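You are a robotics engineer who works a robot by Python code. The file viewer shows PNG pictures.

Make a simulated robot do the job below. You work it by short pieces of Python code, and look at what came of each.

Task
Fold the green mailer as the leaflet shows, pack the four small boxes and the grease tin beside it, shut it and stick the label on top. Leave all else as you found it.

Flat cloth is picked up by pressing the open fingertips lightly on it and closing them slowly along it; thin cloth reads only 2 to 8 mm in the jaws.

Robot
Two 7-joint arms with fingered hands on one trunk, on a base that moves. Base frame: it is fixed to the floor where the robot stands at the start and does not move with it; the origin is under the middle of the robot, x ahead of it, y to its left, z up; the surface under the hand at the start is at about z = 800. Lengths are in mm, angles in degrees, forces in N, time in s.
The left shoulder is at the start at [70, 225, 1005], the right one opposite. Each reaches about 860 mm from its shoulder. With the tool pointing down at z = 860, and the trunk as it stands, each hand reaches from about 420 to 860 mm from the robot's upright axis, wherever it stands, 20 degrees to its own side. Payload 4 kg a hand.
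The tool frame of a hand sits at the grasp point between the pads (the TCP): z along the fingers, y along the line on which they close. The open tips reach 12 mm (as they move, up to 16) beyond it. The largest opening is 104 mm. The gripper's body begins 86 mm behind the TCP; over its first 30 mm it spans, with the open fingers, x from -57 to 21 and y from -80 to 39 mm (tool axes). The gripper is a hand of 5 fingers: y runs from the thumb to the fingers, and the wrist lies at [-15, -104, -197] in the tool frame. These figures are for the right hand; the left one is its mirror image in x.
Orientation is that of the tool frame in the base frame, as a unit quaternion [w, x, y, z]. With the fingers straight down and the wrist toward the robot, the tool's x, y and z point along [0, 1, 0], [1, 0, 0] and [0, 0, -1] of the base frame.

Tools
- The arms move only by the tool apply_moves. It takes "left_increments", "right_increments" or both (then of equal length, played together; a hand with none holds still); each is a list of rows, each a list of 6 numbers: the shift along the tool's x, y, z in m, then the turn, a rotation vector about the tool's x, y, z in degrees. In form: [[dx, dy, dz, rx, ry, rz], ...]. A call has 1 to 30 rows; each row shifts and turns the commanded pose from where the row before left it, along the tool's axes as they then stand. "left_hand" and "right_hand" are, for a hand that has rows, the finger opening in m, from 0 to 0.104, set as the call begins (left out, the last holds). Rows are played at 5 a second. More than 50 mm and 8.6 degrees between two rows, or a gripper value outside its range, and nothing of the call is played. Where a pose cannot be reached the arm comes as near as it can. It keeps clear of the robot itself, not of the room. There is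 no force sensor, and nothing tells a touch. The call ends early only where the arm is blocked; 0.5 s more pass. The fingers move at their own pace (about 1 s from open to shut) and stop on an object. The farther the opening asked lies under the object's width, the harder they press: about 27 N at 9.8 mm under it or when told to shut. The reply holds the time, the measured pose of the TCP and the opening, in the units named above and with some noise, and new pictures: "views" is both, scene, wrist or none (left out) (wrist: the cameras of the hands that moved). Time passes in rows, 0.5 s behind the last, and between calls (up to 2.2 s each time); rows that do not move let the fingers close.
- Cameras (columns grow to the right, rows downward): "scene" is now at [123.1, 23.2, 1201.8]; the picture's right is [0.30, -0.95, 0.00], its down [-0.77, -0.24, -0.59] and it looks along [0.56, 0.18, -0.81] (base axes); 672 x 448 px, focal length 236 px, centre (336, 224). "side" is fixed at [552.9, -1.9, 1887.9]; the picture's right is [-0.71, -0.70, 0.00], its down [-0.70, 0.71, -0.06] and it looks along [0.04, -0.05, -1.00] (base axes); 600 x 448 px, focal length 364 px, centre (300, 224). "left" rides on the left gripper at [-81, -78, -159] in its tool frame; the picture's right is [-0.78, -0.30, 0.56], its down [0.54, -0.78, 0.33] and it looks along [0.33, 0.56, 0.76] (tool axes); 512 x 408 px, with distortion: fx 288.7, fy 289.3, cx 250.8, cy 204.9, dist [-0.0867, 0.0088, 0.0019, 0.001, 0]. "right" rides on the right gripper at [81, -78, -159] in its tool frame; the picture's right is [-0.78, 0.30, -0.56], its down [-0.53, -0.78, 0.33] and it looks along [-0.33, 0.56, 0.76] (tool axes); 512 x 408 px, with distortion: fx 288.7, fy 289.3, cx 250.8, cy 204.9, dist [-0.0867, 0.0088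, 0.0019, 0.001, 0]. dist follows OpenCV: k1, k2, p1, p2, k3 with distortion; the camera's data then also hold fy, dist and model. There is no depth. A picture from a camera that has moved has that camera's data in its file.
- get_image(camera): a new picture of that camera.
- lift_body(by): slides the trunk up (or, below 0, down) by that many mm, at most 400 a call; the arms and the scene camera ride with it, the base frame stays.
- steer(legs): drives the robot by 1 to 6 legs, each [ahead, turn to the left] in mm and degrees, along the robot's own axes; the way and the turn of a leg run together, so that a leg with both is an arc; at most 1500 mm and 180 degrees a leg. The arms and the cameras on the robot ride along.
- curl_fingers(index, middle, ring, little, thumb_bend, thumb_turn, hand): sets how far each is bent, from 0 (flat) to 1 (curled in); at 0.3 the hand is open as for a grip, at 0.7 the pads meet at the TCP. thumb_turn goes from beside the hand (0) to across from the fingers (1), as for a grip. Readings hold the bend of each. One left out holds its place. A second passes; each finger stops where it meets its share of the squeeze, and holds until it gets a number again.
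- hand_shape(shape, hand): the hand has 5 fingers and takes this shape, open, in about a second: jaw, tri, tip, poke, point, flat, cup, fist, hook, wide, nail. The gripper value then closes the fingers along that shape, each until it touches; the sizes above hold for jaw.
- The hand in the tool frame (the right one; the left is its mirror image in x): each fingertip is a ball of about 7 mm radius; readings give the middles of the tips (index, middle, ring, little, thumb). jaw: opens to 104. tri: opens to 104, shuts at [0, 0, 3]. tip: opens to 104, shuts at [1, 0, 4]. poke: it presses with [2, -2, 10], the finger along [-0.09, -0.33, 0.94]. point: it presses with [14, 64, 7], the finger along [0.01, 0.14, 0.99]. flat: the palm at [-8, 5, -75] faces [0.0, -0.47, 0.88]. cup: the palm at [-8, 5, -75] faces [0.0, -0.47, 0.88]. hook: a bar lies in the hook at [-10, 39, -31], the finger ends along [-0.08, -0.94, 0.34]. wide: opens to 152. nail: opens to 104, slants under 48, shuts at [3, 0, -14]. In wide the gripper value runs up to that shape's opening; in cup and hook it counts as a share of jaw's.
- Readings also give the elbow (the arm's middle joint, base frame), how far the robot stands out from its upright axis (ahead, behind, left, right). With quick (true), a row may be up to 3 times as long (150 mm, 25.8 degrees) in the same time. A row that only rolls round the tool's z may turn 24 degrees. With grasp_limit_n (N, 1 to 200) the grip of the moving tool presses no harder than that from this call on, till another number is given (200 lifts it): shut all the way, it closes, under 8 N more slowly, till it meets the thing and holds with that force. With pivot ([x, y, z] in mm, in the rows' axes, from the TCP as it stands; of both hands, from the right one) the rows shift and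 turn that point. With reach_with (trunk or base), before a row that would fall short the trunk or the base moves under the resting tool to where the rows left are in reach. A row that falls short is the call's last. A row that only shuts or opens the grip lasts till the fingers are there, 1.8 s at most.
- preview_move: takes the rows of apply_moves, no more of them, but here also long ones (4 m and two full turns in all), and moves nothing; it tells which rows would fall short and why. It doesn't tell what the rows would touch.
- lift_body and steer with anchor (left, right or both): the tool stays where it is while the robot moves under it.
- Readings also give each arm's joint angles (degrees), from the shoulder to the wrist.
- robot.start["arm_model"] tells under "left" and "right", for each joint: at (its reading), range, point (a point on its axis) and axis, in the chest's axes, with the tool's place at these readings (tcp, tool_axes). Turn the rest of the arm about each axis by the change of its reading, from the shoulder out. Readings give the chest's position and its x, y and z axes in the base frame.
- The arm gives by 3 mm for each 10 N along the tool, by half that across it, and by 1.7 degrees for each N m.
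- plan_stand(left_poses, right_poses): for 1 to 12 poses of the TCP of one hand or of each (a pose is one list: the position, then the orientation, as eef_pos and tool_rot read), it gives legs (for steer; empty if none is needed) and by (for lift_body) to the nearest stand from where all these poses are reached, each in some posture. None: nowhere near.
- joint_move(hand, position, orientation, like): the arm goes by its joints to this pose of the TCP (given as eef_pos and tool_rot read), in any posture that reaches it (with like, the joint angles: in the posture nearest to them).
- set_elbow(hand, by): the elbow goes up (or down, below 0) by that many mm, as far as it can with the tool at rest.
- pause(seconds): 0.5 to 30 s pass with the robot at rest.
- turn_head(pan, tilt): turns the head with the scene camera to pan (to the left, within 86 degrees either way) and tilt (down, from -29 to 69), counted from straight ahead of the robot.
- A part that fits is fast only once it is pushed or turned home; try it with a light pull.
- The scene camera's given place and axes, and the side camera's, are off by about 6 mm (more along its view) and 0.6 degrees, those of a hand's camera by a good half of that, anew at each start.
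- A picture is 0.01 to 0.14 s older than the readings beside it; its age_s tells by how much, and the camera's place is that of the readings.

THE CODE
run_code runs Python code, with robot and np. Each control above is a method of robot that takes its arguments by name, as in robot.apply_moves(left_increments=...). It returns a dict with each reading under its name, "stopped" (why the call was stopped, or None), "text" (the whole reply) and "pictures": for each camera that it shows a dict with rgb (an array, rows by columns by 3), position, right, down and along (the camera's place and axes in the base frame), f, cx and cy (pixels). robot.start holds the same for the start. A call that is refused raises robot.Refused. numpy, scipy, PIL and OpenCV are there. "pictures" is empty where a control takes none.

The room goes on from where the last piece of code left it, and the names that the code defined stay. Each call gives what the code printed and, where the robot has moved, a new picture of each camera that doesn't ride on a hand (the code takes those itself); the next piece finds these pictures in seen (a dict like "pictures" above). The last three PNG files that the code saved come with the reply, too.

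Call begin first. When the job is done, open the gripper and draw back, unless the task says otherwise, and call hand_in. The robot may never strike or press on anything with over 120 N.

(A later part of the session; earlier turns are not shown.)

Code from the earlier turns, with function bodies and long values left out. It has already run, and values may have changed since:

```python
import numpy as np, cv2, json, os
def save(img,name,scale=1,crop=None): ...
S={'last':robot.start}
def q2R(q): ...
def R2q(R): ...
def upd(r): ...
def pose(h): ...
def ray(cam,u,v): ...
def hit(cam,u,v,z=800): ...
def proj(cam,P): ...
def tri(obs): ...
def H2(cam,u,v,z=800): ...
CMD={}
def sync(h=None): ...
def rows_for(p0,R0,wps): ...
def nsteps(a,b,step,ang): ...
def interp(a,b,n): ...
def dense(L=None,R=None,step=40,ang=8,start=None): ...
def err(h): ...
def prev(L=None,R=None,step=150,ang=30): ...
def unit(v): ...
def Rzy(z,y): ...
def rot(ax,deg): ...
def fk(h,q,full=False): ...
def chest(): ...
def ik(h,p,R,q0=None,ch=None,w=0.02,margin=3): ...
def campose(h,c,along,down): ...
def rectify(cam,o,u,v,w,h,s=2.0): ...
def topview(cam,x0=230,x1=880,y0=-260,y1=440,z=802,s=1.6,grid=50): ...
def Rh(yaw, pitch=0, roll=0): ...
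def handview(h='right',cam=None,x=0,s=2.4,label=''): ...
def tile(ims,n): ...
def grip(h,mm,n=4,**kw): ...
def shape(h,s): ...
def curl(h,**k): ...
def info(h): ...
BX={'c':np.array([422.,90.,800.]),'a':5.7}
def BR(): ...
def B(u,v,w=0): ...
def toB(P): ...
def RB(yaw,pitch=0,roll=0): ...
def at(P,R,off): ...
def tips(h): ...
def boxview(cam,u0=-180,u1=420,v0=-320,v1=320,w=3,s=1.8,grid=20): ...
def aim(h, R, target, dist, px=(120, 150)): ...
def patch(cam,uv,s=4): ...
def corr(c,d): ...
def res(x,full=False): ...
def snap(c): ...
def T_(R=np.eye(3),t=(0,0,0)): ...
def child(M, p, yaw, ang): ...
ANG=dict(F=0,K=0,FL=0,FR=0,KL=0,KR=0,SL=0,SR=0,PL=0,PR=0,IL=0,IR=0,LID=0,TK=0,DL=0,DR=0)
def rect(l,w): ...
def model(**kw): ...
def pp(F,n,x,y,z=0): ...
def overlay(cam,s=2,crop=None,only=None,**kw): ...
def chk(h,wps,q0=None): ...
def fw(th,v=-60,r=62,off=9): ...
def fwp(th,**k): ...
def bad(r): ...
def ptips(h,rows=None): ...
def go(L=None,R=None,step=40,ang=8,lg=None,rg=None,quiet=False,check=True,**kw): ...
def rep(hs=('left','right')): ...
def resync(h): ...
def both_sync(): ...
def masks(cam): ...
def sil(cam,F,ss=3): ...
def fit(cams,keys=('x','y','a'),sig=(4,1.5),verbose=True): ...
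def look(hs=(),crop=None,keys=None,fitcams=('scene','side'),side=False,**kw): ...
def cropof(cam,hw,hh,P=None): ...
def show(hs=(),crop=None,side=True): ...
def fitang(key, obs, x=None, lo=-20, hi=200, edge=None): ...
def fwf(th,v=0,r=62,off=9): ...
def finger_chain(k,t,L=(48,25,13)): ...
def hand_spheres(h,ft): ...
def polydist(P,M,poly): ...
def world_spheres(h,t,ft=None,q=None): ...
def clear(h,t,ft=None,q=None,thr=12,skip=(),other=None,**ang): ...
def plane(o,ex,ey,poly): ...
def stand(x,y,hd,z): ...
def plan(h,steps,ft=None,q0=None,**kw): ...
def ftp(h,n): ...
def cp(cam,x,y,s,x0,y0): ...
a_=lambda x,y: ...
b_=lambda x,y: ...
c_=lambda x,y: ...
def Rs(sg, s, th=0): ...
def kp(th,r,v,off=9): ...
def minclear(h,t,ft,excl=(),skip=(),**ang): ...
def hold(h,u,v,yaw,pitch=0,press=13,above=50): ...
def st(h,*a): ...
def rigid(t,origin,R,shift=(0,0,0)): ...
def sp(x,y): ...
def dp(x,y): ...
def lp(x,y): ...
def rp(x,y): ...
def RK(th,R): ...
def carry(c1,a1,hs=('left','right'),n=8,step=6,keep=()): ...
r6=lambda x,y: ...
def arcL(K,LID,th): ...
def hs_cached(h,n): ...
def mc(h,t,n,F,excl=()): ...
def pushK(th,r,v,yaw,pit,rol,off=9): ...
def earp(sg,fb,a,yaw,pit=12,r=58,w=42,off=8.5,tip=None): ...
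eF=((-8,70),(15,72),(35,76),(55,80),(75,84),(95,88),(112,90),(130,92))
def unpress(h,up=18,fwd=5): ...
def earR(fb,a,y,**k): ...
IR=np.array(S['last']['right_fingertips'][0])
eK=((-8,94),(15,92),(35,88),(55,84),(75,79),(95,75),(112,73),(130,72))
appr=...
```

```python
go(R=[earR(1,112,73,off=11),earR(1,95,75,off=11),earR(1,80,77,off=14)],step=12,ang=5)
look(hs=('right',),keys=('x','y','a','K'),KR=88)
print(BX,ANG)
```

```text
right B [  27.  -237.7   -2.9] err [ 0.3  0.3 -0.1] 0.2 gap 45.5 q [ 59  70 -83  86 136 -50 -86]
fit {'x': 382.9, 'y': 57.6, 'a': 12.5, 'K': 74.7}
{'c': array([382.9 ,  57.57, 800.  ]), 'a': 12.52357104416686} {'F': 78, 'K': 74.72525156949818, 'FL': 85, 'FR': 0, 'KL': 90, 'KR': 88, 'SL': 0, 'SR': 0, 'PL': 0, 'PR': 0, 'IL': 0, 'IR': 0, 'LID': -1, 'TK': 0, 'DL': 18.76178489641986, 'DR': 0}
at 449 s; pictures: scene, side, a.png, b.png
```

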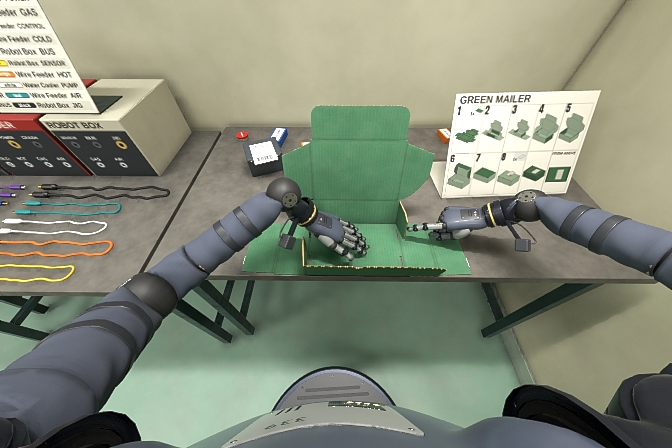

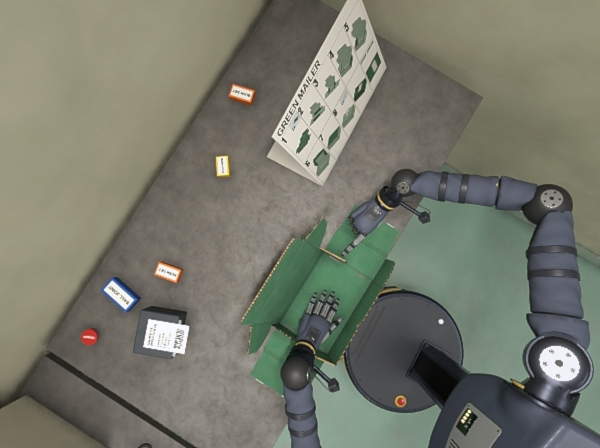

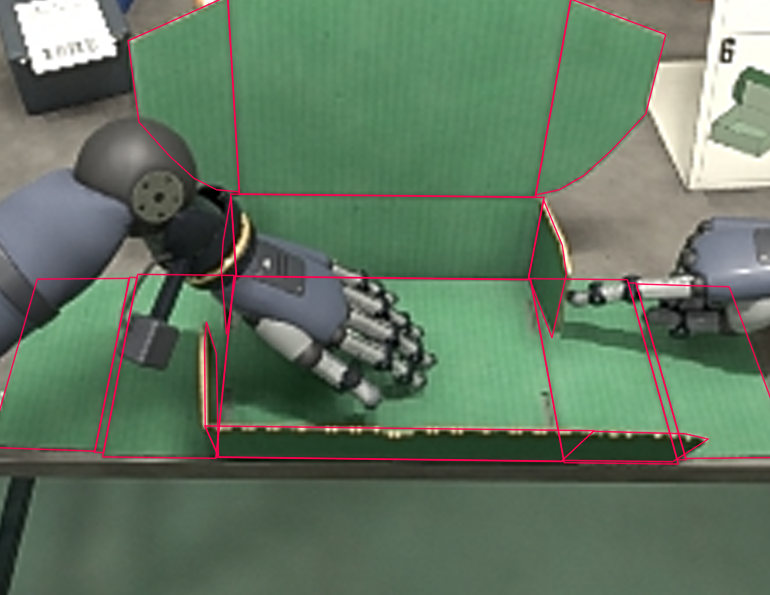

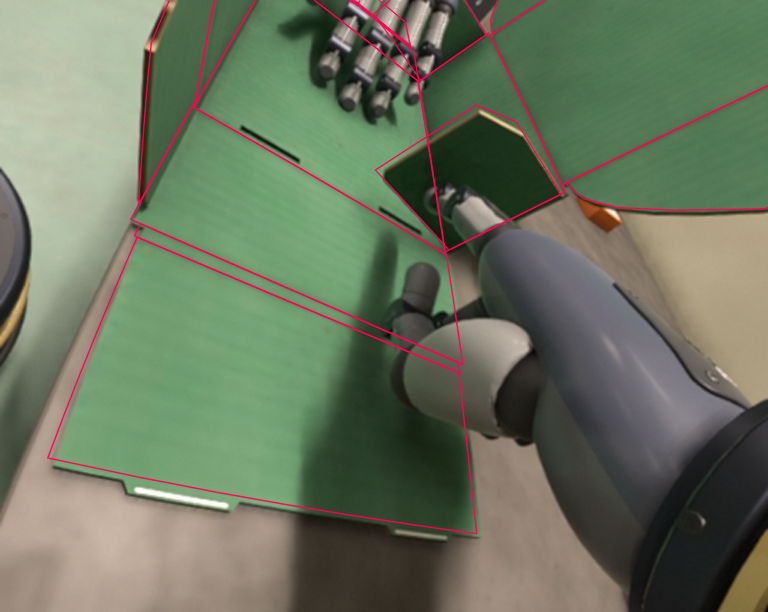

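```python
ANG['K']=76
w=[earR(1,a,y) for a,y in ((95,75),(112,73),(130,72),(139,72))]
plan('right',[(t,{'KR':a}) for t,a in zip(w,(95,112,130,139))],ft=ftp('right','index'),other=world_spheres('left',pose('left')),thr=10)
go(R=w,step=10,ang=5)
st('right')
go(R=[earR(1,112,73,off=11),earR(1,95,75,off=11),earR(1,78,77,off=16)],step=12,ang=5)
look(hs=('right',),keys=('K',),KR=88)
```

```text
[  21 -217   -3] [ 59  70 -84  91 133 -44 -81]  KR:indexT-1,indexM+9
[  19 -200   -3] [ 60  70 -86  95 130 -40 -76]  KR:indexT+0,indexM+10
[  25 -182   -3] [ 61  68 -87  96 127 -38 -72]  KR:indexT+0
[  30 -175   -3] [ 62  67 -87  95 127 -37 -71]  KR:indexT+1
right B [  31.2 -175.3   -3.7] err [ 1.  -0.3 -0.9] 0.2 gap 46.4 q [ 63  67 -88  95 127 -37 -71]
[ 1.  -0.3 -0.9] 0.2 [[47.0, -86.9, 40.6], [30.0, -145.4, 36.8]] [10.2, 35.9, -33.8]
right B [  29. -241.   -2.] err [0.  0.9 0.8] 0.2 gap 45.8 q [ 61  69 -85  85 136 -50 -87]
fit {'K': 73.9}
at 453 s; pictures: scene, side, a.png, b.png
```

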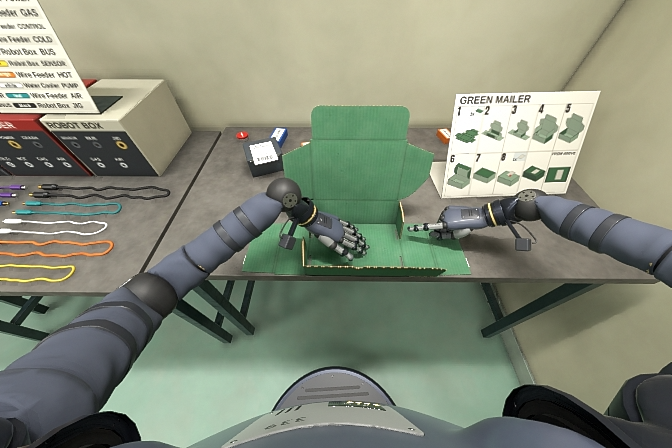

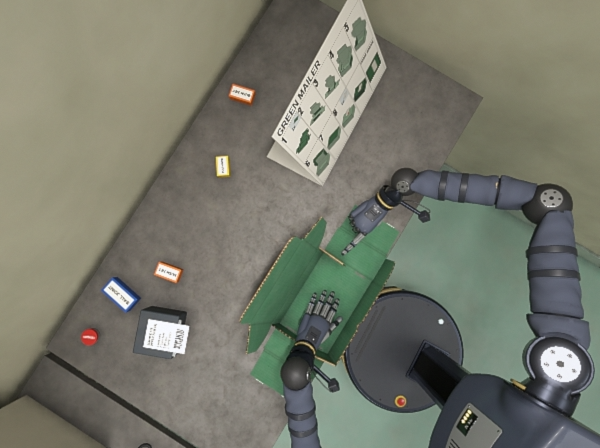

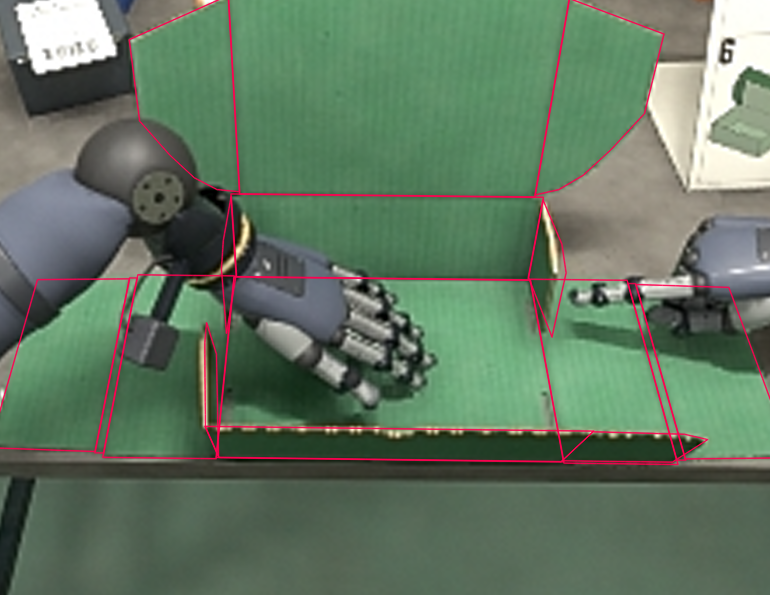

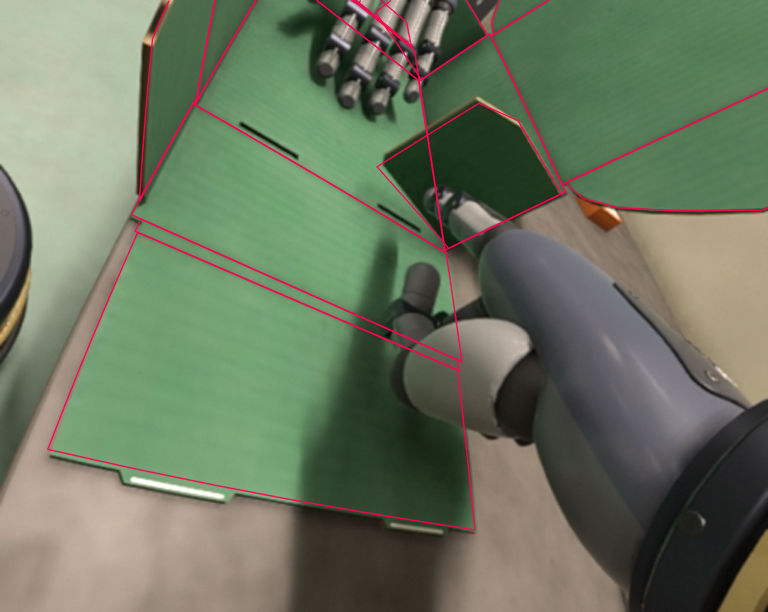

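```python
ANG['KR']=93
appr=[at(B(20,-190,55),RB(78,12),IR),at(B(-40,-235,55),RB(76,12),IR),at(B(-100,-240,50),RB(72,12),IR),earR(-1,-8,70,off=14,r=100,w=45),earR(-1,-8,70,off=12,w=38)]
w=[earR(-1,a,y,w=38) for a,y in eF]
plan('right',[(t,{}) for t in appr]+[(t,{'FR':max(a,0)}) for t,(a,y) in zip(w,eF)],ft=ftp('right','index'),other=world_spheres('left',pose('left')),thr=8)
print(S['last']['right_elbow'])
```

```text
[  14 -279   10] [ 60  74 -84  85 139 -55 -92]  
[ -50 -324   10] [  56   86  -86   92  145  -53 -100]  
[-116 -328    5] [  54   96  -92  103  151  -45 -106]  
[-136 -310    0] [  52   98  -94  109  152  -39 -107]  
[-128 -268   -7] [  52   95  -93  113  146  -32 -100]  FR:indexT+8
[-125 -269   -7] [  52   94  -93  113  146  -32 -100]  FR:indexT+4,indexM+5
[ -98 -271   -7] [ 54  90 -91 108 144 -37 -97]  FR:indexT-3,indexM-1
[ -73 -266   -7] [ 56  86 -90 102 142 -42 -95]  FR:indexT-3,indexM+2
[ -50 -255   -7] [ 58  80 -89  98 139 -46 -94]  FR:indexT-2,indexM+5
[ -33 -238   -7] [ 60  76 -89  95 137 -50 -93]  FR:indexT-2,indexM+7
[ -22 -218   -7] [ 62  71 -89  93 136 -52 -93]  FR:indexT-1
[ -20 -200   -7] [ 62  69 -89  93 134 -52 -91]  FR:indexT-1
[ -24 -182   -7] [ 63  68 -90  94 133 -52 -90]  FR:indexT+0
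[230.1, -453.6, 1091.0]
at 453 s; pictures: none, as the robot has not moved
```

```python
go(R=appr,step=25)
st('right'); print(S['last']['right_elbow'])
look(hs=('right',))
```

```text
right B [-126.3 -268.7   -6.7] err [ 2.  -0.3  0.1] 0.4 gap 45.8 q [  45   95  -87  113  146  -32 -100]
[ 2.  -0.3  0.1] 0.4 [[-107.4, -181.6, 36.3], [-126.5, -238.6, 33.7]] [10.2, 35.9, -33.8]
[121.3, -516.1, 1161.6]
at 456 s; pictures: scene, side, a.png, b.png
```

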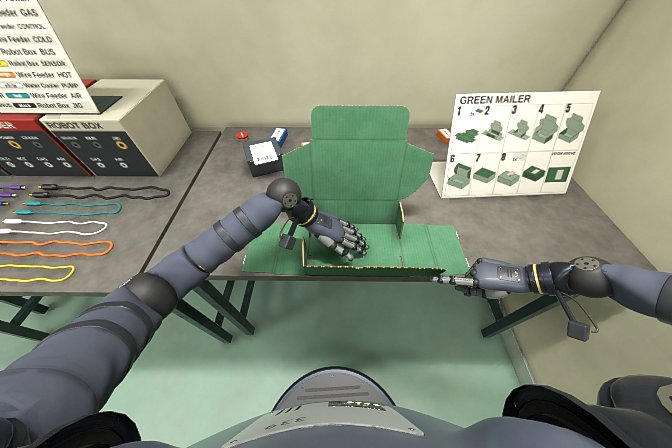

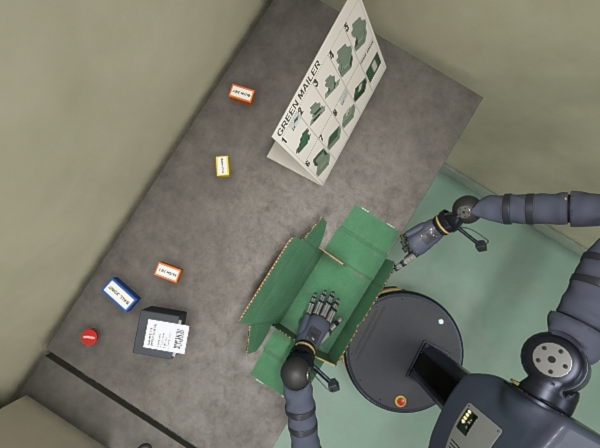

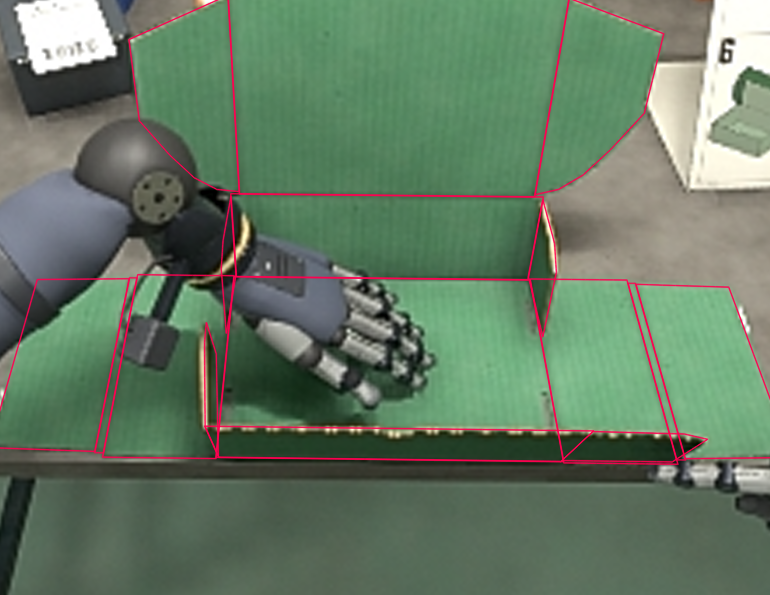

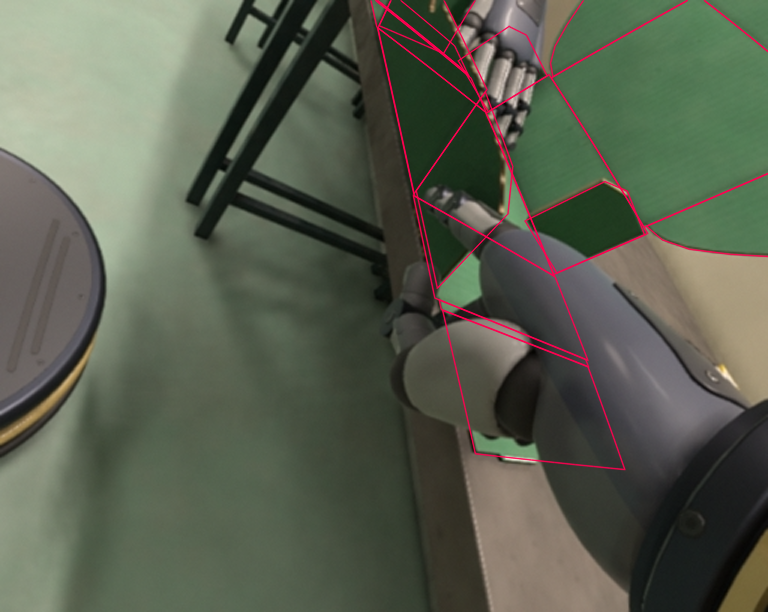

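```python
go(R=w[:5],step=10,ang=5)
st('right')
go(R=w[5:-1]+[earR(-1,133,92,w=38)],step=10,ang=5)
st('right')
look(hs=('right',),FR=130)
import shutil; shutil.copy('b.png','c.png')
go(R=[earR(-1,112,90,off=11,w=38),earR(-1,95,88,off=11,w=38),earR(-1,78,86,off=16,w=38)],step=12,ang=5)
look(hs=('right',),keys=('x','y','a','F','K'),FR=88)
```

```text
right B [ -31.5 -236.3   -7.9] err [ 1.3  1.5 -1.1] 0.5 gap 43.0 q [ 55  75 -83  94 136 -51 -92]
[ 1.3  1.5 -1.1] 0.5 [[-30.5, -148.8, 31.7], [-38.6, -207.5, 32.8]] [10.2, 35.9, -33.8]
right B [ -25.2 -180.8   -7.8] err [ 0.7 -0.9 -1. ] 0.2 gap 43.3 q [ 60  68 -86  95 131 -52 -88]
[ 0.7 -0.9 -1. ] 0.2 [[-42.2, -94.1, 31.3], [-36.4, -153.2, 32.8]] [10.2, 35.9, -33.8]
right B [ -29.3 -240.8   -6.4] err [0.7 1.2 0.4] 0.2 gap 45.8 q [ 56  75 -83  93 136 -54 -94]
fit {'x': 382.5, 'y': 57.6, 'a': 12.5, 'F': 81.0, 'K': 73.8}
at 465 s; pictures: scene, side, c.png, a.png, b.png
```

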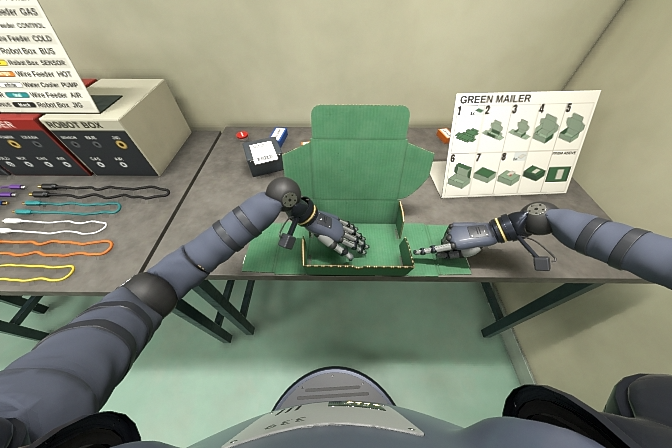

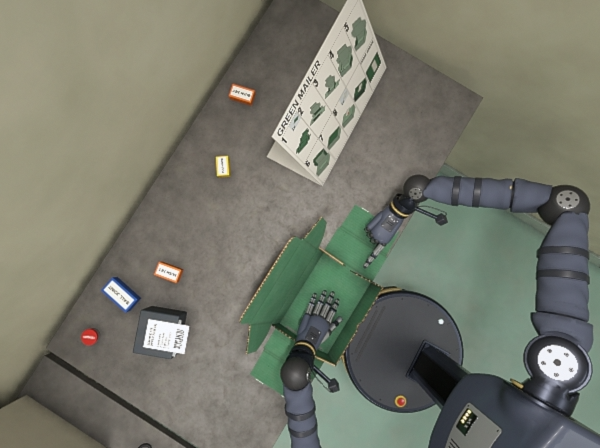

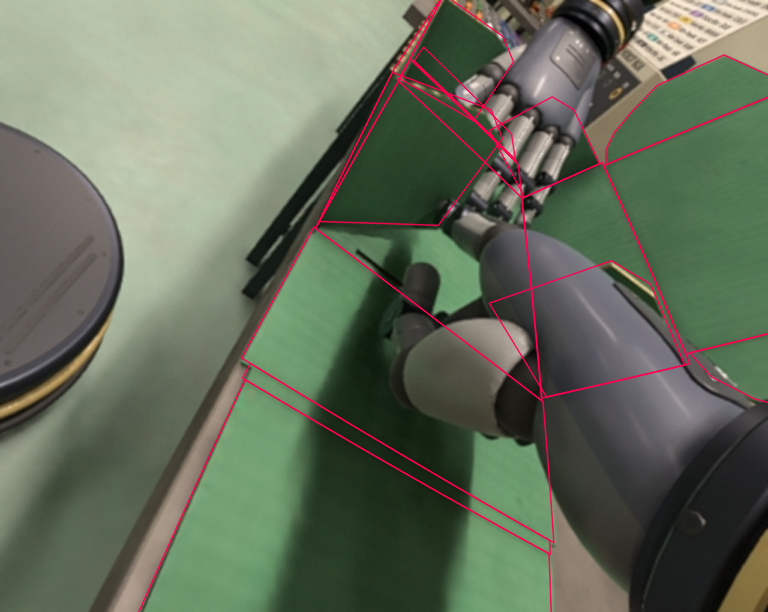

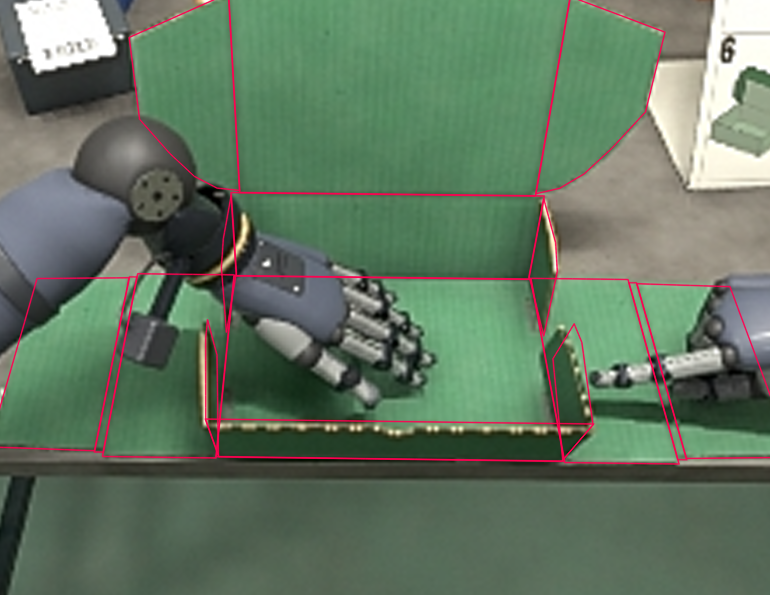

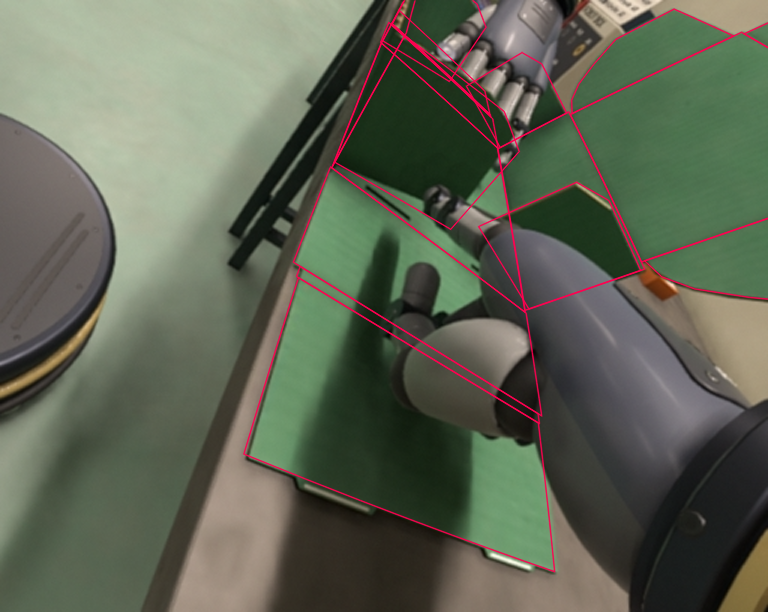

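```python
ANG['FR']=97; ANG['F']=77
print(fit(('scene',),('F',)))
appr=[at(B(-40,-175,45),RB(80,12),IR),at(B(-125,-160,55),RB(72,12),IR),at(fw(66,-85,62),RB(62,12),IR)]
w=[at(fw(t,-85,62),RB(62,12),IR) for t in (77,85,92)]
plan('right',[(t,{}) for t in appr]+[(t,{'F':a}) for t,a in zip(w,(77,85,90))],ft=ftp('right','index'),other=world_spheres('left',pose('left')),thr=10)
```

```text
Traceback (most recent call last):
  File "code96", line 3, in <module>
    print(fit(('scene',),('F',)))
          ~~~^^^^^^^^^^^^^^^^^^^
TypeError: string indices must be integers, not 'str'
at 465 s; pictures: none, as the robot has not moved
```

```python
ANG['FR']=97; ANG['F']=77
print(S['im'].keys())
print(fit([S['im']['scene']],('F',)))
appr=[at(B(-40,-175,45),RB(80,12),IR),at(B(-125,-160,55),RB(72,12),IR),at(fw(66,-85,62),RB(62,12),IR)]
w=[at(fw(t,-85,62),RB(62,12),IR) for t in (77,85,92)]
plan('right',[(t,{}) for t in appr]+[(t,{'F':a}) for t,a in zip(w,(77,85,90))],ft=ftp('right','index'),other=world_spheres('left',pose('left')),thr=10)
```

```text
dict_keys(['scene', 'side', 'right'])
fit {'F': 77.0}
None
[ -43 -265    0] [ 55  81 -84  96 139 -50 -93]  
[-141 -248   10] [ 51  97 -90 119 141 -32 -94]  
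[-149 -169    9] [ 49  92 -92 133  91 -12 -38]  
[-138 -169   15] [ 50  91 -91 132  93 -14 -38]  F:indexT+0,indexM+1,indexP+8
[-130 -169   17] [ 51  91 -90 131  94 -15 -38]  F:indexT+0,indexM+3
[-122 -169   18] [ 51  90 -90 130  95 -16 -39]  F:indexT-3,indexM+1,indexP+10
at 465 s; pictures: none, as the robot has not moved
```

```python
go(R=appr,step=25)
go(R=w[:2]+[at(fw(90,-85,62),RB(62,12),IR)],step=5)
st('right')
look(keys=('F',),F=88)
shutil.copy('a.png','c.png')
go(R=[at(fw(68,-85,62),RB(62,12),IR)],step=8)
look(hs=('right',),keys=('F',),F=84)
```

```text
right B [-148.6 -168.6    9.1] err [ 0.1  0.5 -0.1] 0.2 gap 46.6 q [ 38  92 -82 133  92 -12 -38]
right B [-123.9 -169.1   18.5] err [0.4 0.  0.3] 0.2 gap 46.6 q [ 40  90 -78 131  95 -16 -38]
[0.4 0.  0.3] 0.2 [[-93.1, -82.3, 64.3], [-119.7, -139.4, 58.9]] [10.2, 35.9, -33.8]
fit {'F': 92.5}
right B [-147.  -168.5   10.1] err [-0.1  0.6 -0.2] 0.2 gap 45.1 q [ 38  92 -81 133  91 -12 -37]
fit {'F': 92.4}
at 471 s; pictures: scene, side, c.png, a.png, b.png
```

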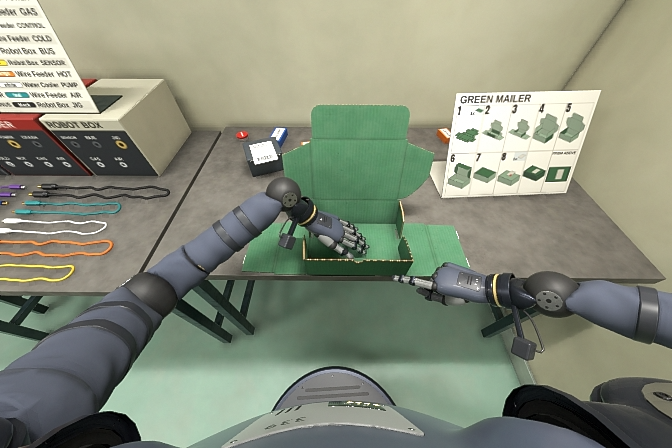

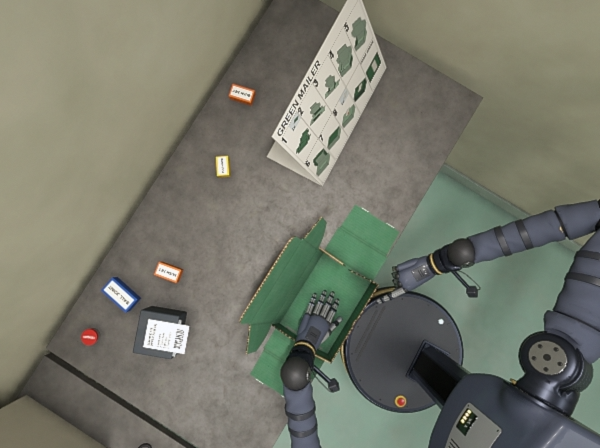

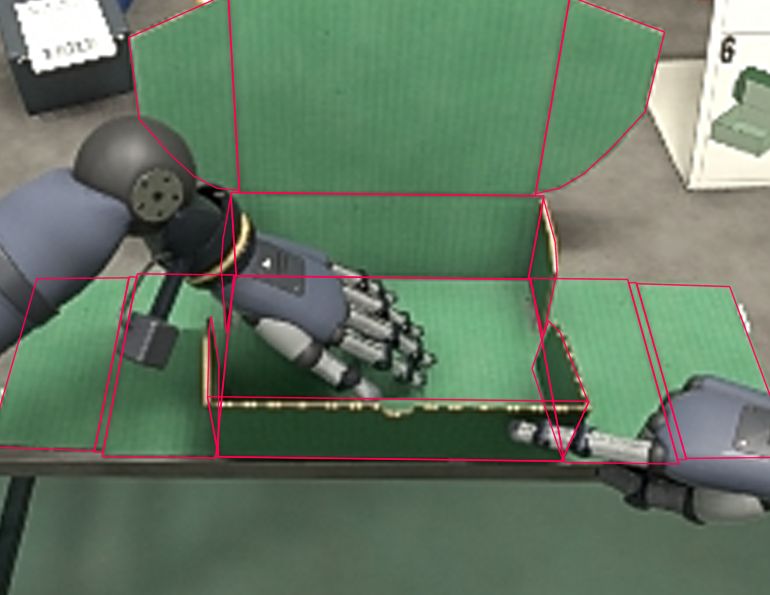

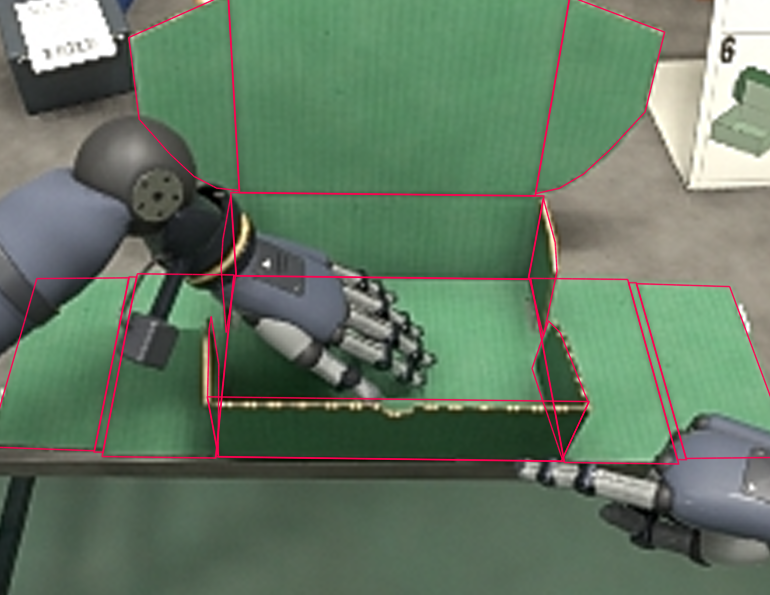

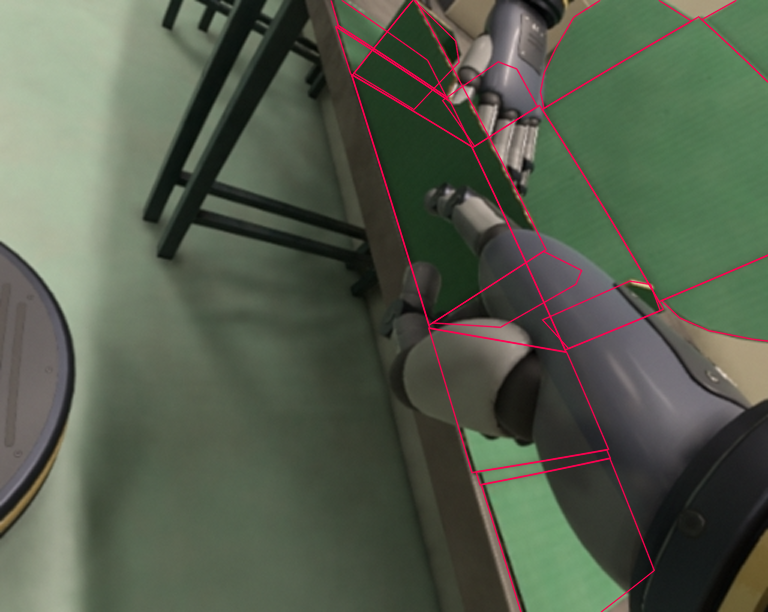

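```python
ANG['F']=91
print('left vs K88:',clear('left',pose('left'),K=88,thr=25))
def kpr(th,v=-105,r=50,yaw=96): return at(kp(th,r,v),RB(yaw,10),IR)
appr=[at(B(-110,-190,70),RB(72,12),IR),at(B(0,-230,70),RB(84,12),IR),at(B(100,-232,62),RB(92,12),IR),at(B(113,-180,48),RB(94,10),IR),kpr(66)]
w=[kpr(t) for t in (74,81,87)]
plan('right',[(t,{}) for t in appr]+[(t,{'K':a}) for t,a in zip(w,(74,81,87))],ft=ftp('right','index'),other=world_spheres('left',pose('left')),thr=12)
```

```text
left vs K88: floor:middleT-2,ringT+3,indexT+3 FL:thumbP+23 KL:cuff+20 DL:wrist+23 table:middleT+0,ringT+5,indexT+5
[-126 -278   25] [ 53  98 -88 114 144 -39 -96]  
[   3 -320   25] [ 63  75 -85  79 141 -66 -99]  
[ 115 -320   17] [  71   45  -86   29  138  -90 -112]  
[ 132 -269    6] [  71   41  -87   33  137  -85 -109]  
[ 135 -193    1] [  71   39  -88   43  136  -77 -102]  K:indexM+6,indexT+7,indexP+8 KR:indexM+6,indexP+8,indexT+10 DR:indexP+12
[ 129 -193    5] [  71   41  -88   47  135  -76 -100]  K:indexM-1,indexT+0,indexP+3 KR:indexM-1,indexP+3,indexT+6 LID:indexM+9,indexP+11 DR:indexP+6,indexM+8
[ 123 -193    7] [ 71  43 -88  50 135 -75 -99]  K:indexM+0,indexT+1,indexP+5 KR:indexM+1,indexP+5,indexT+6 LID:indexM+11,indexP+12 DR:indexP+8,indexM+9
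[ 118 -193    9] [ 71  44 -88  52 135 -74 -98]  K:indexT+1,indexM+1,indexP+6 KR:indexM+3,indexP+6,indexT+7 LID:indexM+12 DR:indexP+10,indexM+11
at 471 s; pictures: none, as the robot has not moved
```

```python
def kpr(th,v=-108,r=44,yaw=99): return at(kp(th,r,v),RB(yaw,8),IR)
appr[-1]=kpr(64); appr[-2]=at(B(115,-180,44),RB(96,8),IR)
w=[kpr(t) for t in (74,81,87)]
plan('right',[(t,{}) for t in appr[-2:]]+[(t,{'K':a}) for t,a in zip(w,(74,81,87))],ft=ftp('right','index'),other=world_spheres('left',pose('left')),thr=12)
go(R=appr,step=30)
go(R=w,step=4)
st('right')
go(R=[kpr(70),appr[-2]],step=12)
look(hs=('right',),keys=('K',),K=86)
```

```text
[ 137 -270    5] [  66   37  -66   29  116  -91 -108]  
[ 138 -197   -2] [  65   35  -67   39  116  -85 -101]  K:indexM+7,indexT+8,indexP+10 KR:indexM+7,indexT+10,indexP+10
[ 132 -197    2] [ 64  37 -66  43 116 -84 -98]  K:indexM+0,indexT+0,indexP+5 KR:indexM+0,indexT+4,indexP+5 DR:indexP+11
[ 127 -197    5] [ 63  39 -66  46 116 -84 -97]  K:indexT+1,indexM+1,indexP+7 KR:indexM+2,indexT+5,indexP+7
[ 122 -197    6] [ 63  40 -66  49 116 -83 -96]  K:indexT+1,indexM+2,indexP+9 KR:indexM+3,indexT+5,indexP+9
right B [ 140.3 -195.5    0.1] err [1.9 1.1 2. ] 0.4 gap 45.1 q [  70   37  -83   40  129  -81 -102]
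right B [ 123.8 -195.9    5.3] err [ 1.5  0.6 -0.6] 0.4 gap 49.6 q [ 70  42 -82  50 128 -78 -98]
[ 1.5  0.6 -0.6] 0.4 [[96.8, -103.2, 49.7], [109.0, -166.8, 43.6]] [10.2, 35.9, -33.8]
right B [ 138.1 -268.7    6.7] err [1.3 1.2 1.2] 0.5 gap 45.2 q [  71   38  -81   28  129  -89 -110]
fit {'K': 89.0}
at 479 s; pictures: scene, side, a.png, b.png
```

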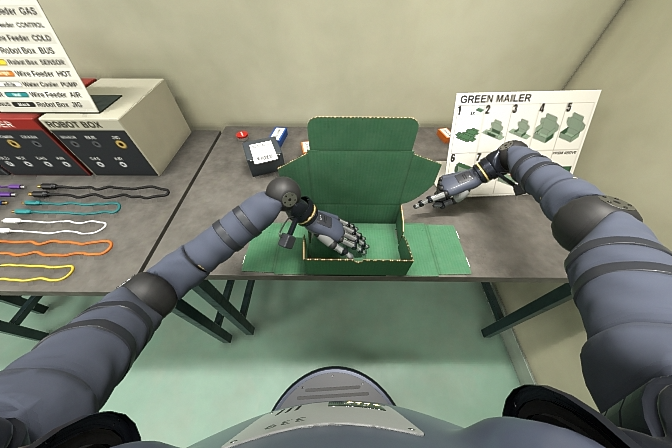

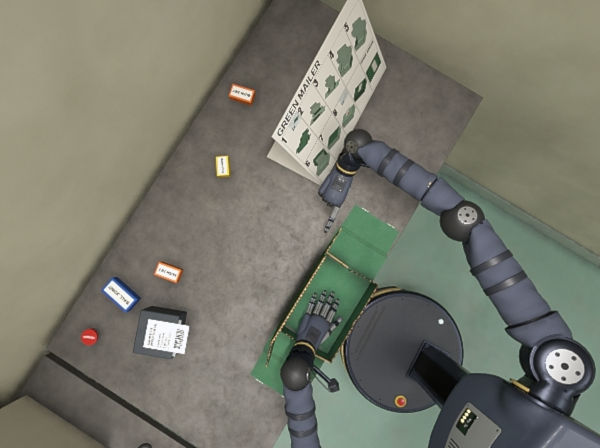

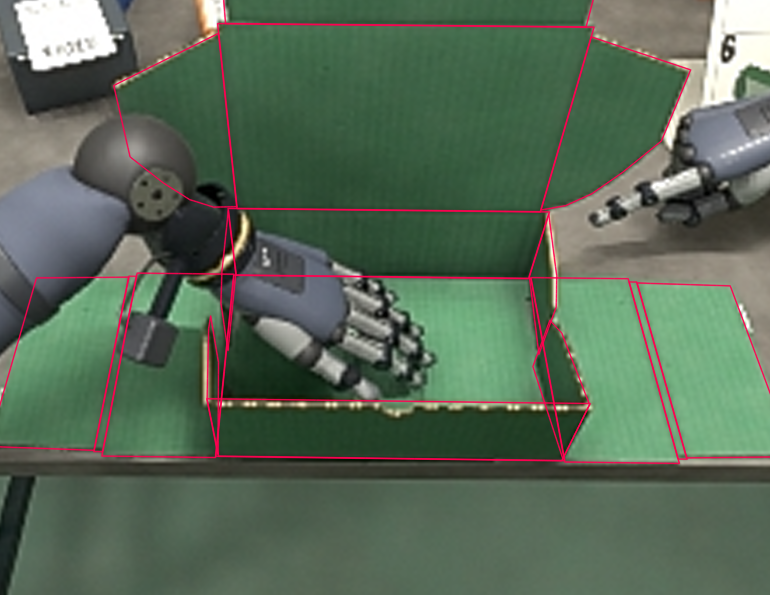

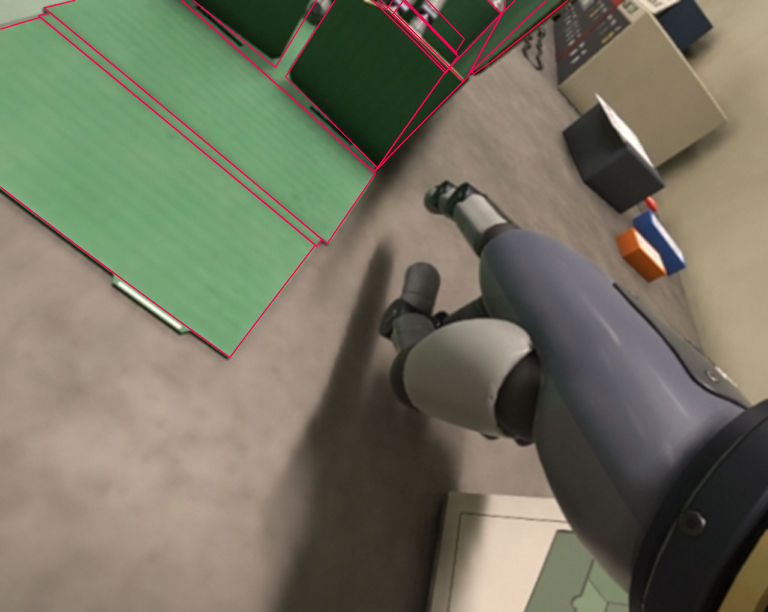

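```python
print(S['ch'])
r=S['last']; print({k:r[k] for k in r if 'chest' in k or 'base' in k})
def sdp(sg,th,r,u,off=9):
    t=np.radians(th); return B(u,sg*(127+r*np.cos(t)+off*np.sin(t)),1+r*np.sin(t)-off*np.cos(t))
# table edge in box frame
n=np.array([0.973,0.231,0]); 
for v in (-290,-190,0,190,290): print(v,'edge u',round((295.3-B(0,v,0)@n)/(BR()[:,0]@n),1))
c0=BX['c'].copy()
BX['c']=c0-38*BR()[:,0]
for yaw,pit in ((45,38),(55,35),(60,30)):
    print(yaw,pit)
    seq=[(at(sdp(-1,th,62,-66),RB(yaw+(75-yaw)*max(th,0)/90,pit-(pit-15)*max(th,0)/90),IR),{'SR':max(th,0)}) for th in (-10,0,20,45,70,90)]
    plan('right',seq,ft=ftp('right','index'),thr=8,q0=np.array([45,92,-82,125,120,-20,-70.]))
BX['c']=c0
```

```text
None
{'chest position': [-97.2, 1.0, 1154.2], 'chest axes': [[0.9606, 0.2778, 0.0011], [-0.2778, 0.9606, 0.0], [-0.001, -0.0003, 1.0]]}
-290 edge u -85.9
-190 edge u -87.4
0 edge u -90.2
190 edge u -93.1
290 edge u -94.5
45 38
[-100 -238  -98] [  30   79 -105  100   58   51   -8]  SR:indexM+6,indexP+6,indexT+8 PR:indexM+6,indexP+7 IR:indexP+8,indexM+8
[-100 -240  -87] [  30   81 -104  102   58   50   -8]  SR:indexM-5,indexT-3,indexP-1 PR:indexM-4,indexP-1,indexT+5 IR:indexM-1,indexP+0,palm+3
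[ -98 -248  -60] [  35   87 -102  106   43   40    6]  SR:indexM-1,indexT+0,indexP+5 PR:indexM+1,indexP+3,indexT+5 IR:indexM+2,indexP+3
[ -93 -248  -27] [ 38  93 -93 111  17  32  32]  SR:indexT+0,indexM+3 PR:indexM+6,indexT+7
[ -85 -237   -1] [ 39  94 -83 115 -15  30  64]  SR:indexT-1,indexM+7
[ -76 -222   14] [ 42  91 -78 116 -38  34  87]  FR:indexT+3 SR:indexT-1
55 35
[ -93 -246  -95] [ -38   55    0   97  151  -43 -121]  SR:indexM+4,indexP+5,indexT+7 PR:indexP+3,indexM+4 IR:palm+1,indexP+3,ringP+4
[ -93 -249  -84] [ -40   56    2   98  152  -43 -120]  SR:indexM-6,indexT-3,indexP+0 PR:indexM-7,indexP-5,indexT+4 IR:palm-9,ringP-6,indexM-6
[ -91 -255  -57] [ -44   64    5  103  151  -41 -115]  SR:indexM-1,indexT-1,indexP+6 PR:indexM+0,indexP+2,indexT+4 IR:indexM+1,indexP+1
[ -87 -252  -25] [ -51   74   13  108  149  -38 -108]  SR:indexT+0,indexM+3 PR:indexM+6,indexT+7
[ -82 -238    0] [-56  80  21 113 141 -38 -97]  SR:indexT-1,indexM+7
[ -76 -222   14] [-57  86  23 116 136 -36 -88]  FR:indexT+3 SR:indexT-1
60 30
[ -91 -254  -89] [ -36   64   -6   98  154  -41 -121]  SR:indexM+2,indexP+3,indexT+6 PR:indexP+0,indexM+0 IR:palm-7,ringP-4,littleP-1 table:palm+3,littleP+5
[ -91 -256  -78] [ -39   66   -3   99  155  -41 -121]  SR:indexM-7,indexT-4,indexP+1 PR:indexM-9,indexP-5,indexT+3 IR:palm-10,ringP-9,indexM-8 table:palm+2,littleP+4
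[ -88 -260  -52] [ -44   73    2  103  156  -39 -117]  SR:indexM-2,indexT-1,indexP+6 PR:indexM-1,indexP+1,indexT+4 IR:indexP-1,indexM-1,palm+5 table:littleP+2
[ -85 -255  -22] [ -54   78   14  108  151  -38 -108]  SR:indexT+0,indexM+2 PR:indexM+5,indexT+6 IR:indexM+8
[ -81 -240    2] [-58  82  23 113 141 -38 -96]  SR:indexT-1,indexM+7
[ -76 -222   14] [-58  87  25 116 136 -36 -89]  FR:indexT+3 SR:indexT-1
at 479 s; pictures: none, as the robot has not moved
```

```python
L1=(CMD['left'][0]+np.array([0,0,32])+BR()[:,1]*25,CMD['left'][1])
print('L',clear('left',L1,thr=20))
oth=world_spheres('left',L1)
for v in (-30,-55):
  for yaw,pit in ((105,-20),(112,-20),(105,-30),(112,-30),(100,-35)):
    print(v,yaw,pit,end=' ')
    plan('right',[(at(B(-75.5,v,13),RB(yaw,pit),IR),{})],ft=ftp('right','index'),other=oth,thr=12)
```

```text
L floor:middleT+17 DL:wrist+17 table:middleT+19
-30 105 -20 [ -38 -122   22] [ 69  53 -85 111  87 -72 -46]  floor:indexT+3 F:indexT+0,indexM+1,indexP+5 FR:thumbM-10,thumbP-9,middleM-2 KR:littleM+12 table:indexT+5
-30 112 -20 [ -27 -117   22] [ 71  50 -86 107  89 -73 -54]  floor:indexT+3 F:indexT+0,indexM+2,indexP+6 FR:thumbP-10,thumbM-9,middleM+3 table:indexT+5
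-30 105 -30 [ -39 -119   39] [ 72  48 -85 113  80 -82 -37]  floor:indexT+3 F:indexT+0,indexM+1,indexP+3 FR:thumbM+6,thumbP+8,middleM+9 table:indexT+5
-30 112 -30 [ -28 -114   39] [ 73  46 -86 111  81 -81 -44]  floor:indexT+3 F:indexT+0,indexM+1,indexP+4 FR:thumbM+8,thumbP+9 table:indexT+5
-30 100 -35 [ -47 -120   47] [ 72  46 -85 115  77 -87 -28]  floor:indexT+3 F:indexT+0,indexM+1,indexP+2 table:indexT+5
-55 105 -20 [ -38 -147   22] [ 69  57 -85 111  88 -72 -50]  floor:indexT+3 F:indexT+0,indexM+1,indexP+5 FR:thumbT-9,middleP-9,ringP-8 KR:littleP+0,littleM+0 table:indexT+5
-55 112 -20 [ -27 -142   22] [ 71  54 -86 108  90 -73 -57]  floor:indexT+3 F:indexT+0,indexM+2,indexP+6 FR:thumbT-9,middleM-9,ringM-9 KR:littleM-4,littleP-3,ringM+4 table:indexT+5
-55 105 -30 [ -39 -144   39] [ 71  52 -84 114  81 -81 -40]  floor:indexT+3 F:indexT+0,indexM+1,indexP+3 FR:thumbM-10,thumbT-9,middleM-8 KR:littleP+8,littleM+8 table:indexT+5
-55 112 -30 [ -28 -139   39] [ 73  50 -86 112  82 -81 -47]  floor:indexT+3 F:indexT+0,indexM+1,indexP+4 FR:thumbM-10,thumbT-9,middleM-7 KR:littleP+10,littleM+11 table:indexT+5
-55 100 -35 [ -47 -145   47] [ 72  50 -84 116  77 -86 -31]  floor:indexT+3 F:indexT+0,indexM+1,indexP+2 FR:thumbM-11,thumbT-7,middleM-6 table:indexT+5
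at 479 s; pictures: none, as the robot has not moved
```

```python
Rp=RB(108,-32)
appr=[at(B(95,-235,70),RB(94,6),IR),at(B(0,-230,125),RB(98,-8),IR),at(B(-55,-110,135),RB(104,-25),IR),at(B(-64,-18,110),Rp,IR),at(B(-68,-18,50),Rp,IR),at(B(-70,-18,13),Rp,IR)]
plan('right',[(t,{}) for t in appr],ft=ftp('right','index'),other=oth,thr=14)
unpress('left')
go(L=(CMD['left'][0]+BR()[:,1]*22,CMD['left'][1]),step=15)
print(clear('left',pose('left'),thr=20))
go(R=appr[:4],step=35)
go(R=appr[4:],step=15)
st('right')
look(hs=('right',),keys=('x','y','a'))
```

```text
[ 114 -327   35] [  72   49  -81   39  129  -89 -106]  
[  26 -326  113] [ 79  71 -81  84 115 -84 -83]  
[ -19 -202  153] [ 87  62 -82 111 100 -88 -51]  
[ -23 -105  139] [ 88  44 -86 112  93 -89 -37]  
[ -27 -105   79] [ 82  44 -90 112  86 -83 -37]  F:indexT+7,indexM+8,indexP+10
[ -29 -105   42] [ 79  44 -92 111  82 -80 -37]  floor:indexT+3 F:indexT+6,indexM+6,indexP+8 table:indexT+5
left B [-10.5  98.3  22.8] err [ 0.1  1.3 -0. ] 0.2 gap 96.1 q [ 48  22 -54  96  69 -84 -36]
floor:middleT+17 DL:wrist+18 table:middleT+19
right B [ -19.8 -102.4  139.5] err [3.2 2.2 0.1] 0.4 gap 45.2 q [ 89  44 -88 111  93 -87 -37]
right B [ -28.7 -101.7   41.6] err [ 0.2  2.8 -0.8] 0.3 gap 45.2 q [ 78  43 -93 110  81 -78 -37]
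[ 0.2  2.8 -0.8] 0.3 [[-68.8, -15.7, 11.4], [-53.5, -59.0, 51.4]] [10.2, 35.9, -33.8]
fit {'x': 381.9, 'y': 60.8, 'a': 12.4}
at 488 s; pictures: scene, side, a.png, b.png
```

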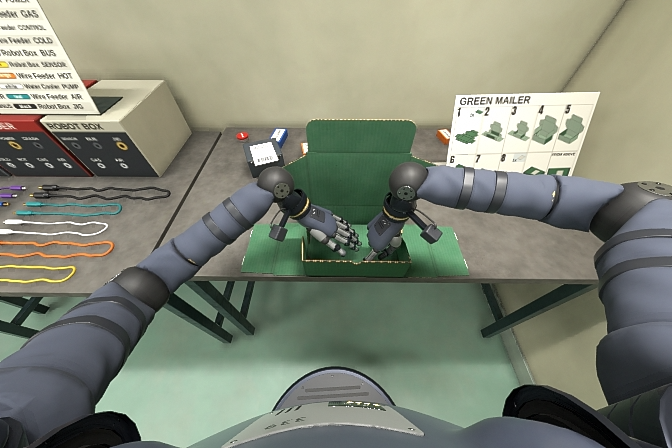

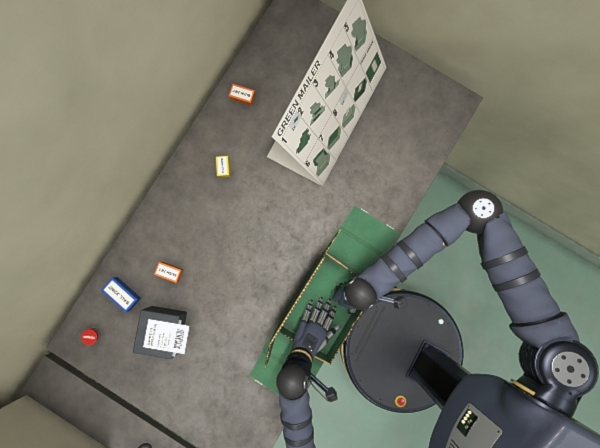

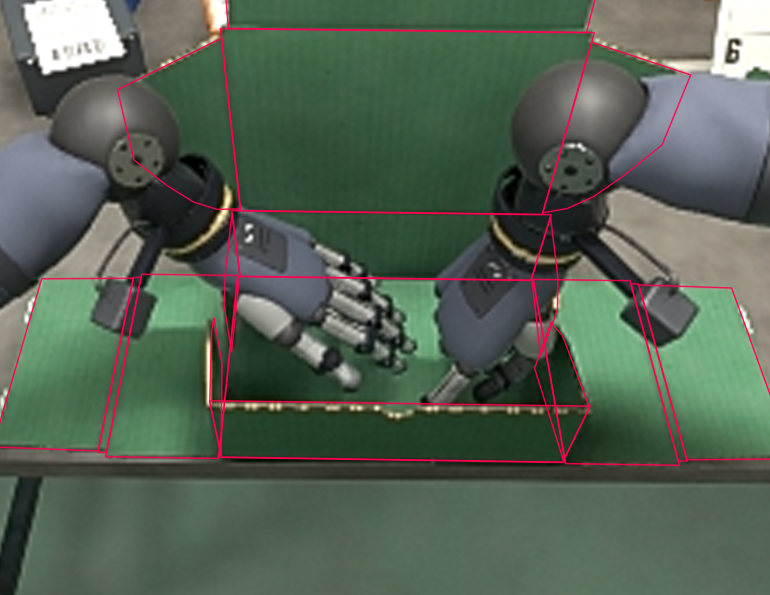

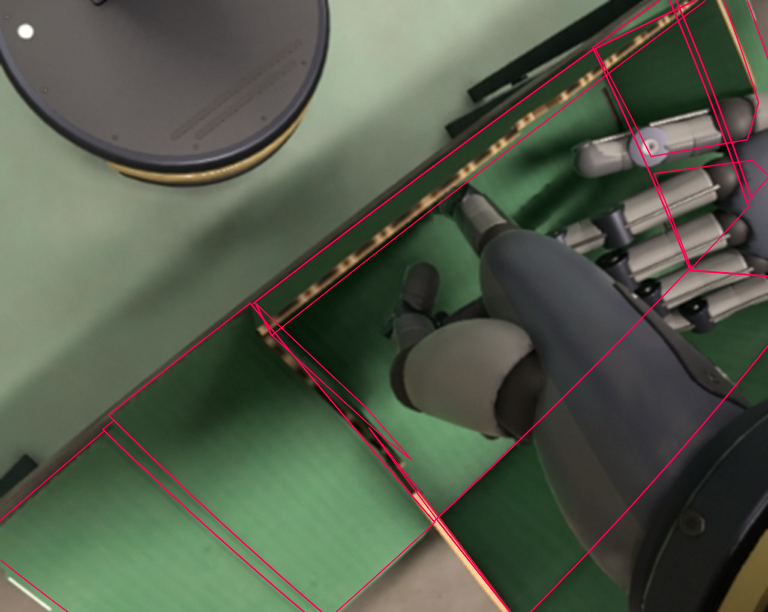

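```python
d=-BR()[:,0]
go(R=(CMD['right'][0]+d*6+np.array([0,0,1.]),CMD['right'][1]),step=4,quiet=True)
go(L=(CMD['left'][0]+d*40,CMD['left'][1]),R=(CMD['right'][0]+d*39,CMD['right'][1]),step=4)
BX['c']=BX['c']+d*38
go(R=(CMD['right'][0]-d*9+np.array([0,0,5.]),CMD['right'][1]),step=5,quiet=True)
look(hs=('right',),keys=('x','y','a','F','K'))
for v in (-290,-190,0,190,290): print(v,'edge u',round((295.3-B(0,v,0)@n)/(BR()[:,0]@n),1))
```

```text
left B [-50.9  93.6  21.4] err [ 0.  -0.2 -1.4] 0.2 gap 96.1 q [ 44  25 -55 105  67 -84 -32]
right B [ -72.9 -108.3   43.4] err [ 0.9 -0.5  0. ] 0.3 gap 41.8 q [ 78  46 -95 120  79 -78 -30]
fit {'x': 342.1, 'y': 56.8, 'a': 8.2, 'F': 90.1, 'K': 87.0}
-290 edge u -24.9
-190 edge u -33.9
0 edge u -50.9
190 edge u -67.9
290 edge u -76.8
at 492 s; pictures: scene, side, a.png, b.png
```

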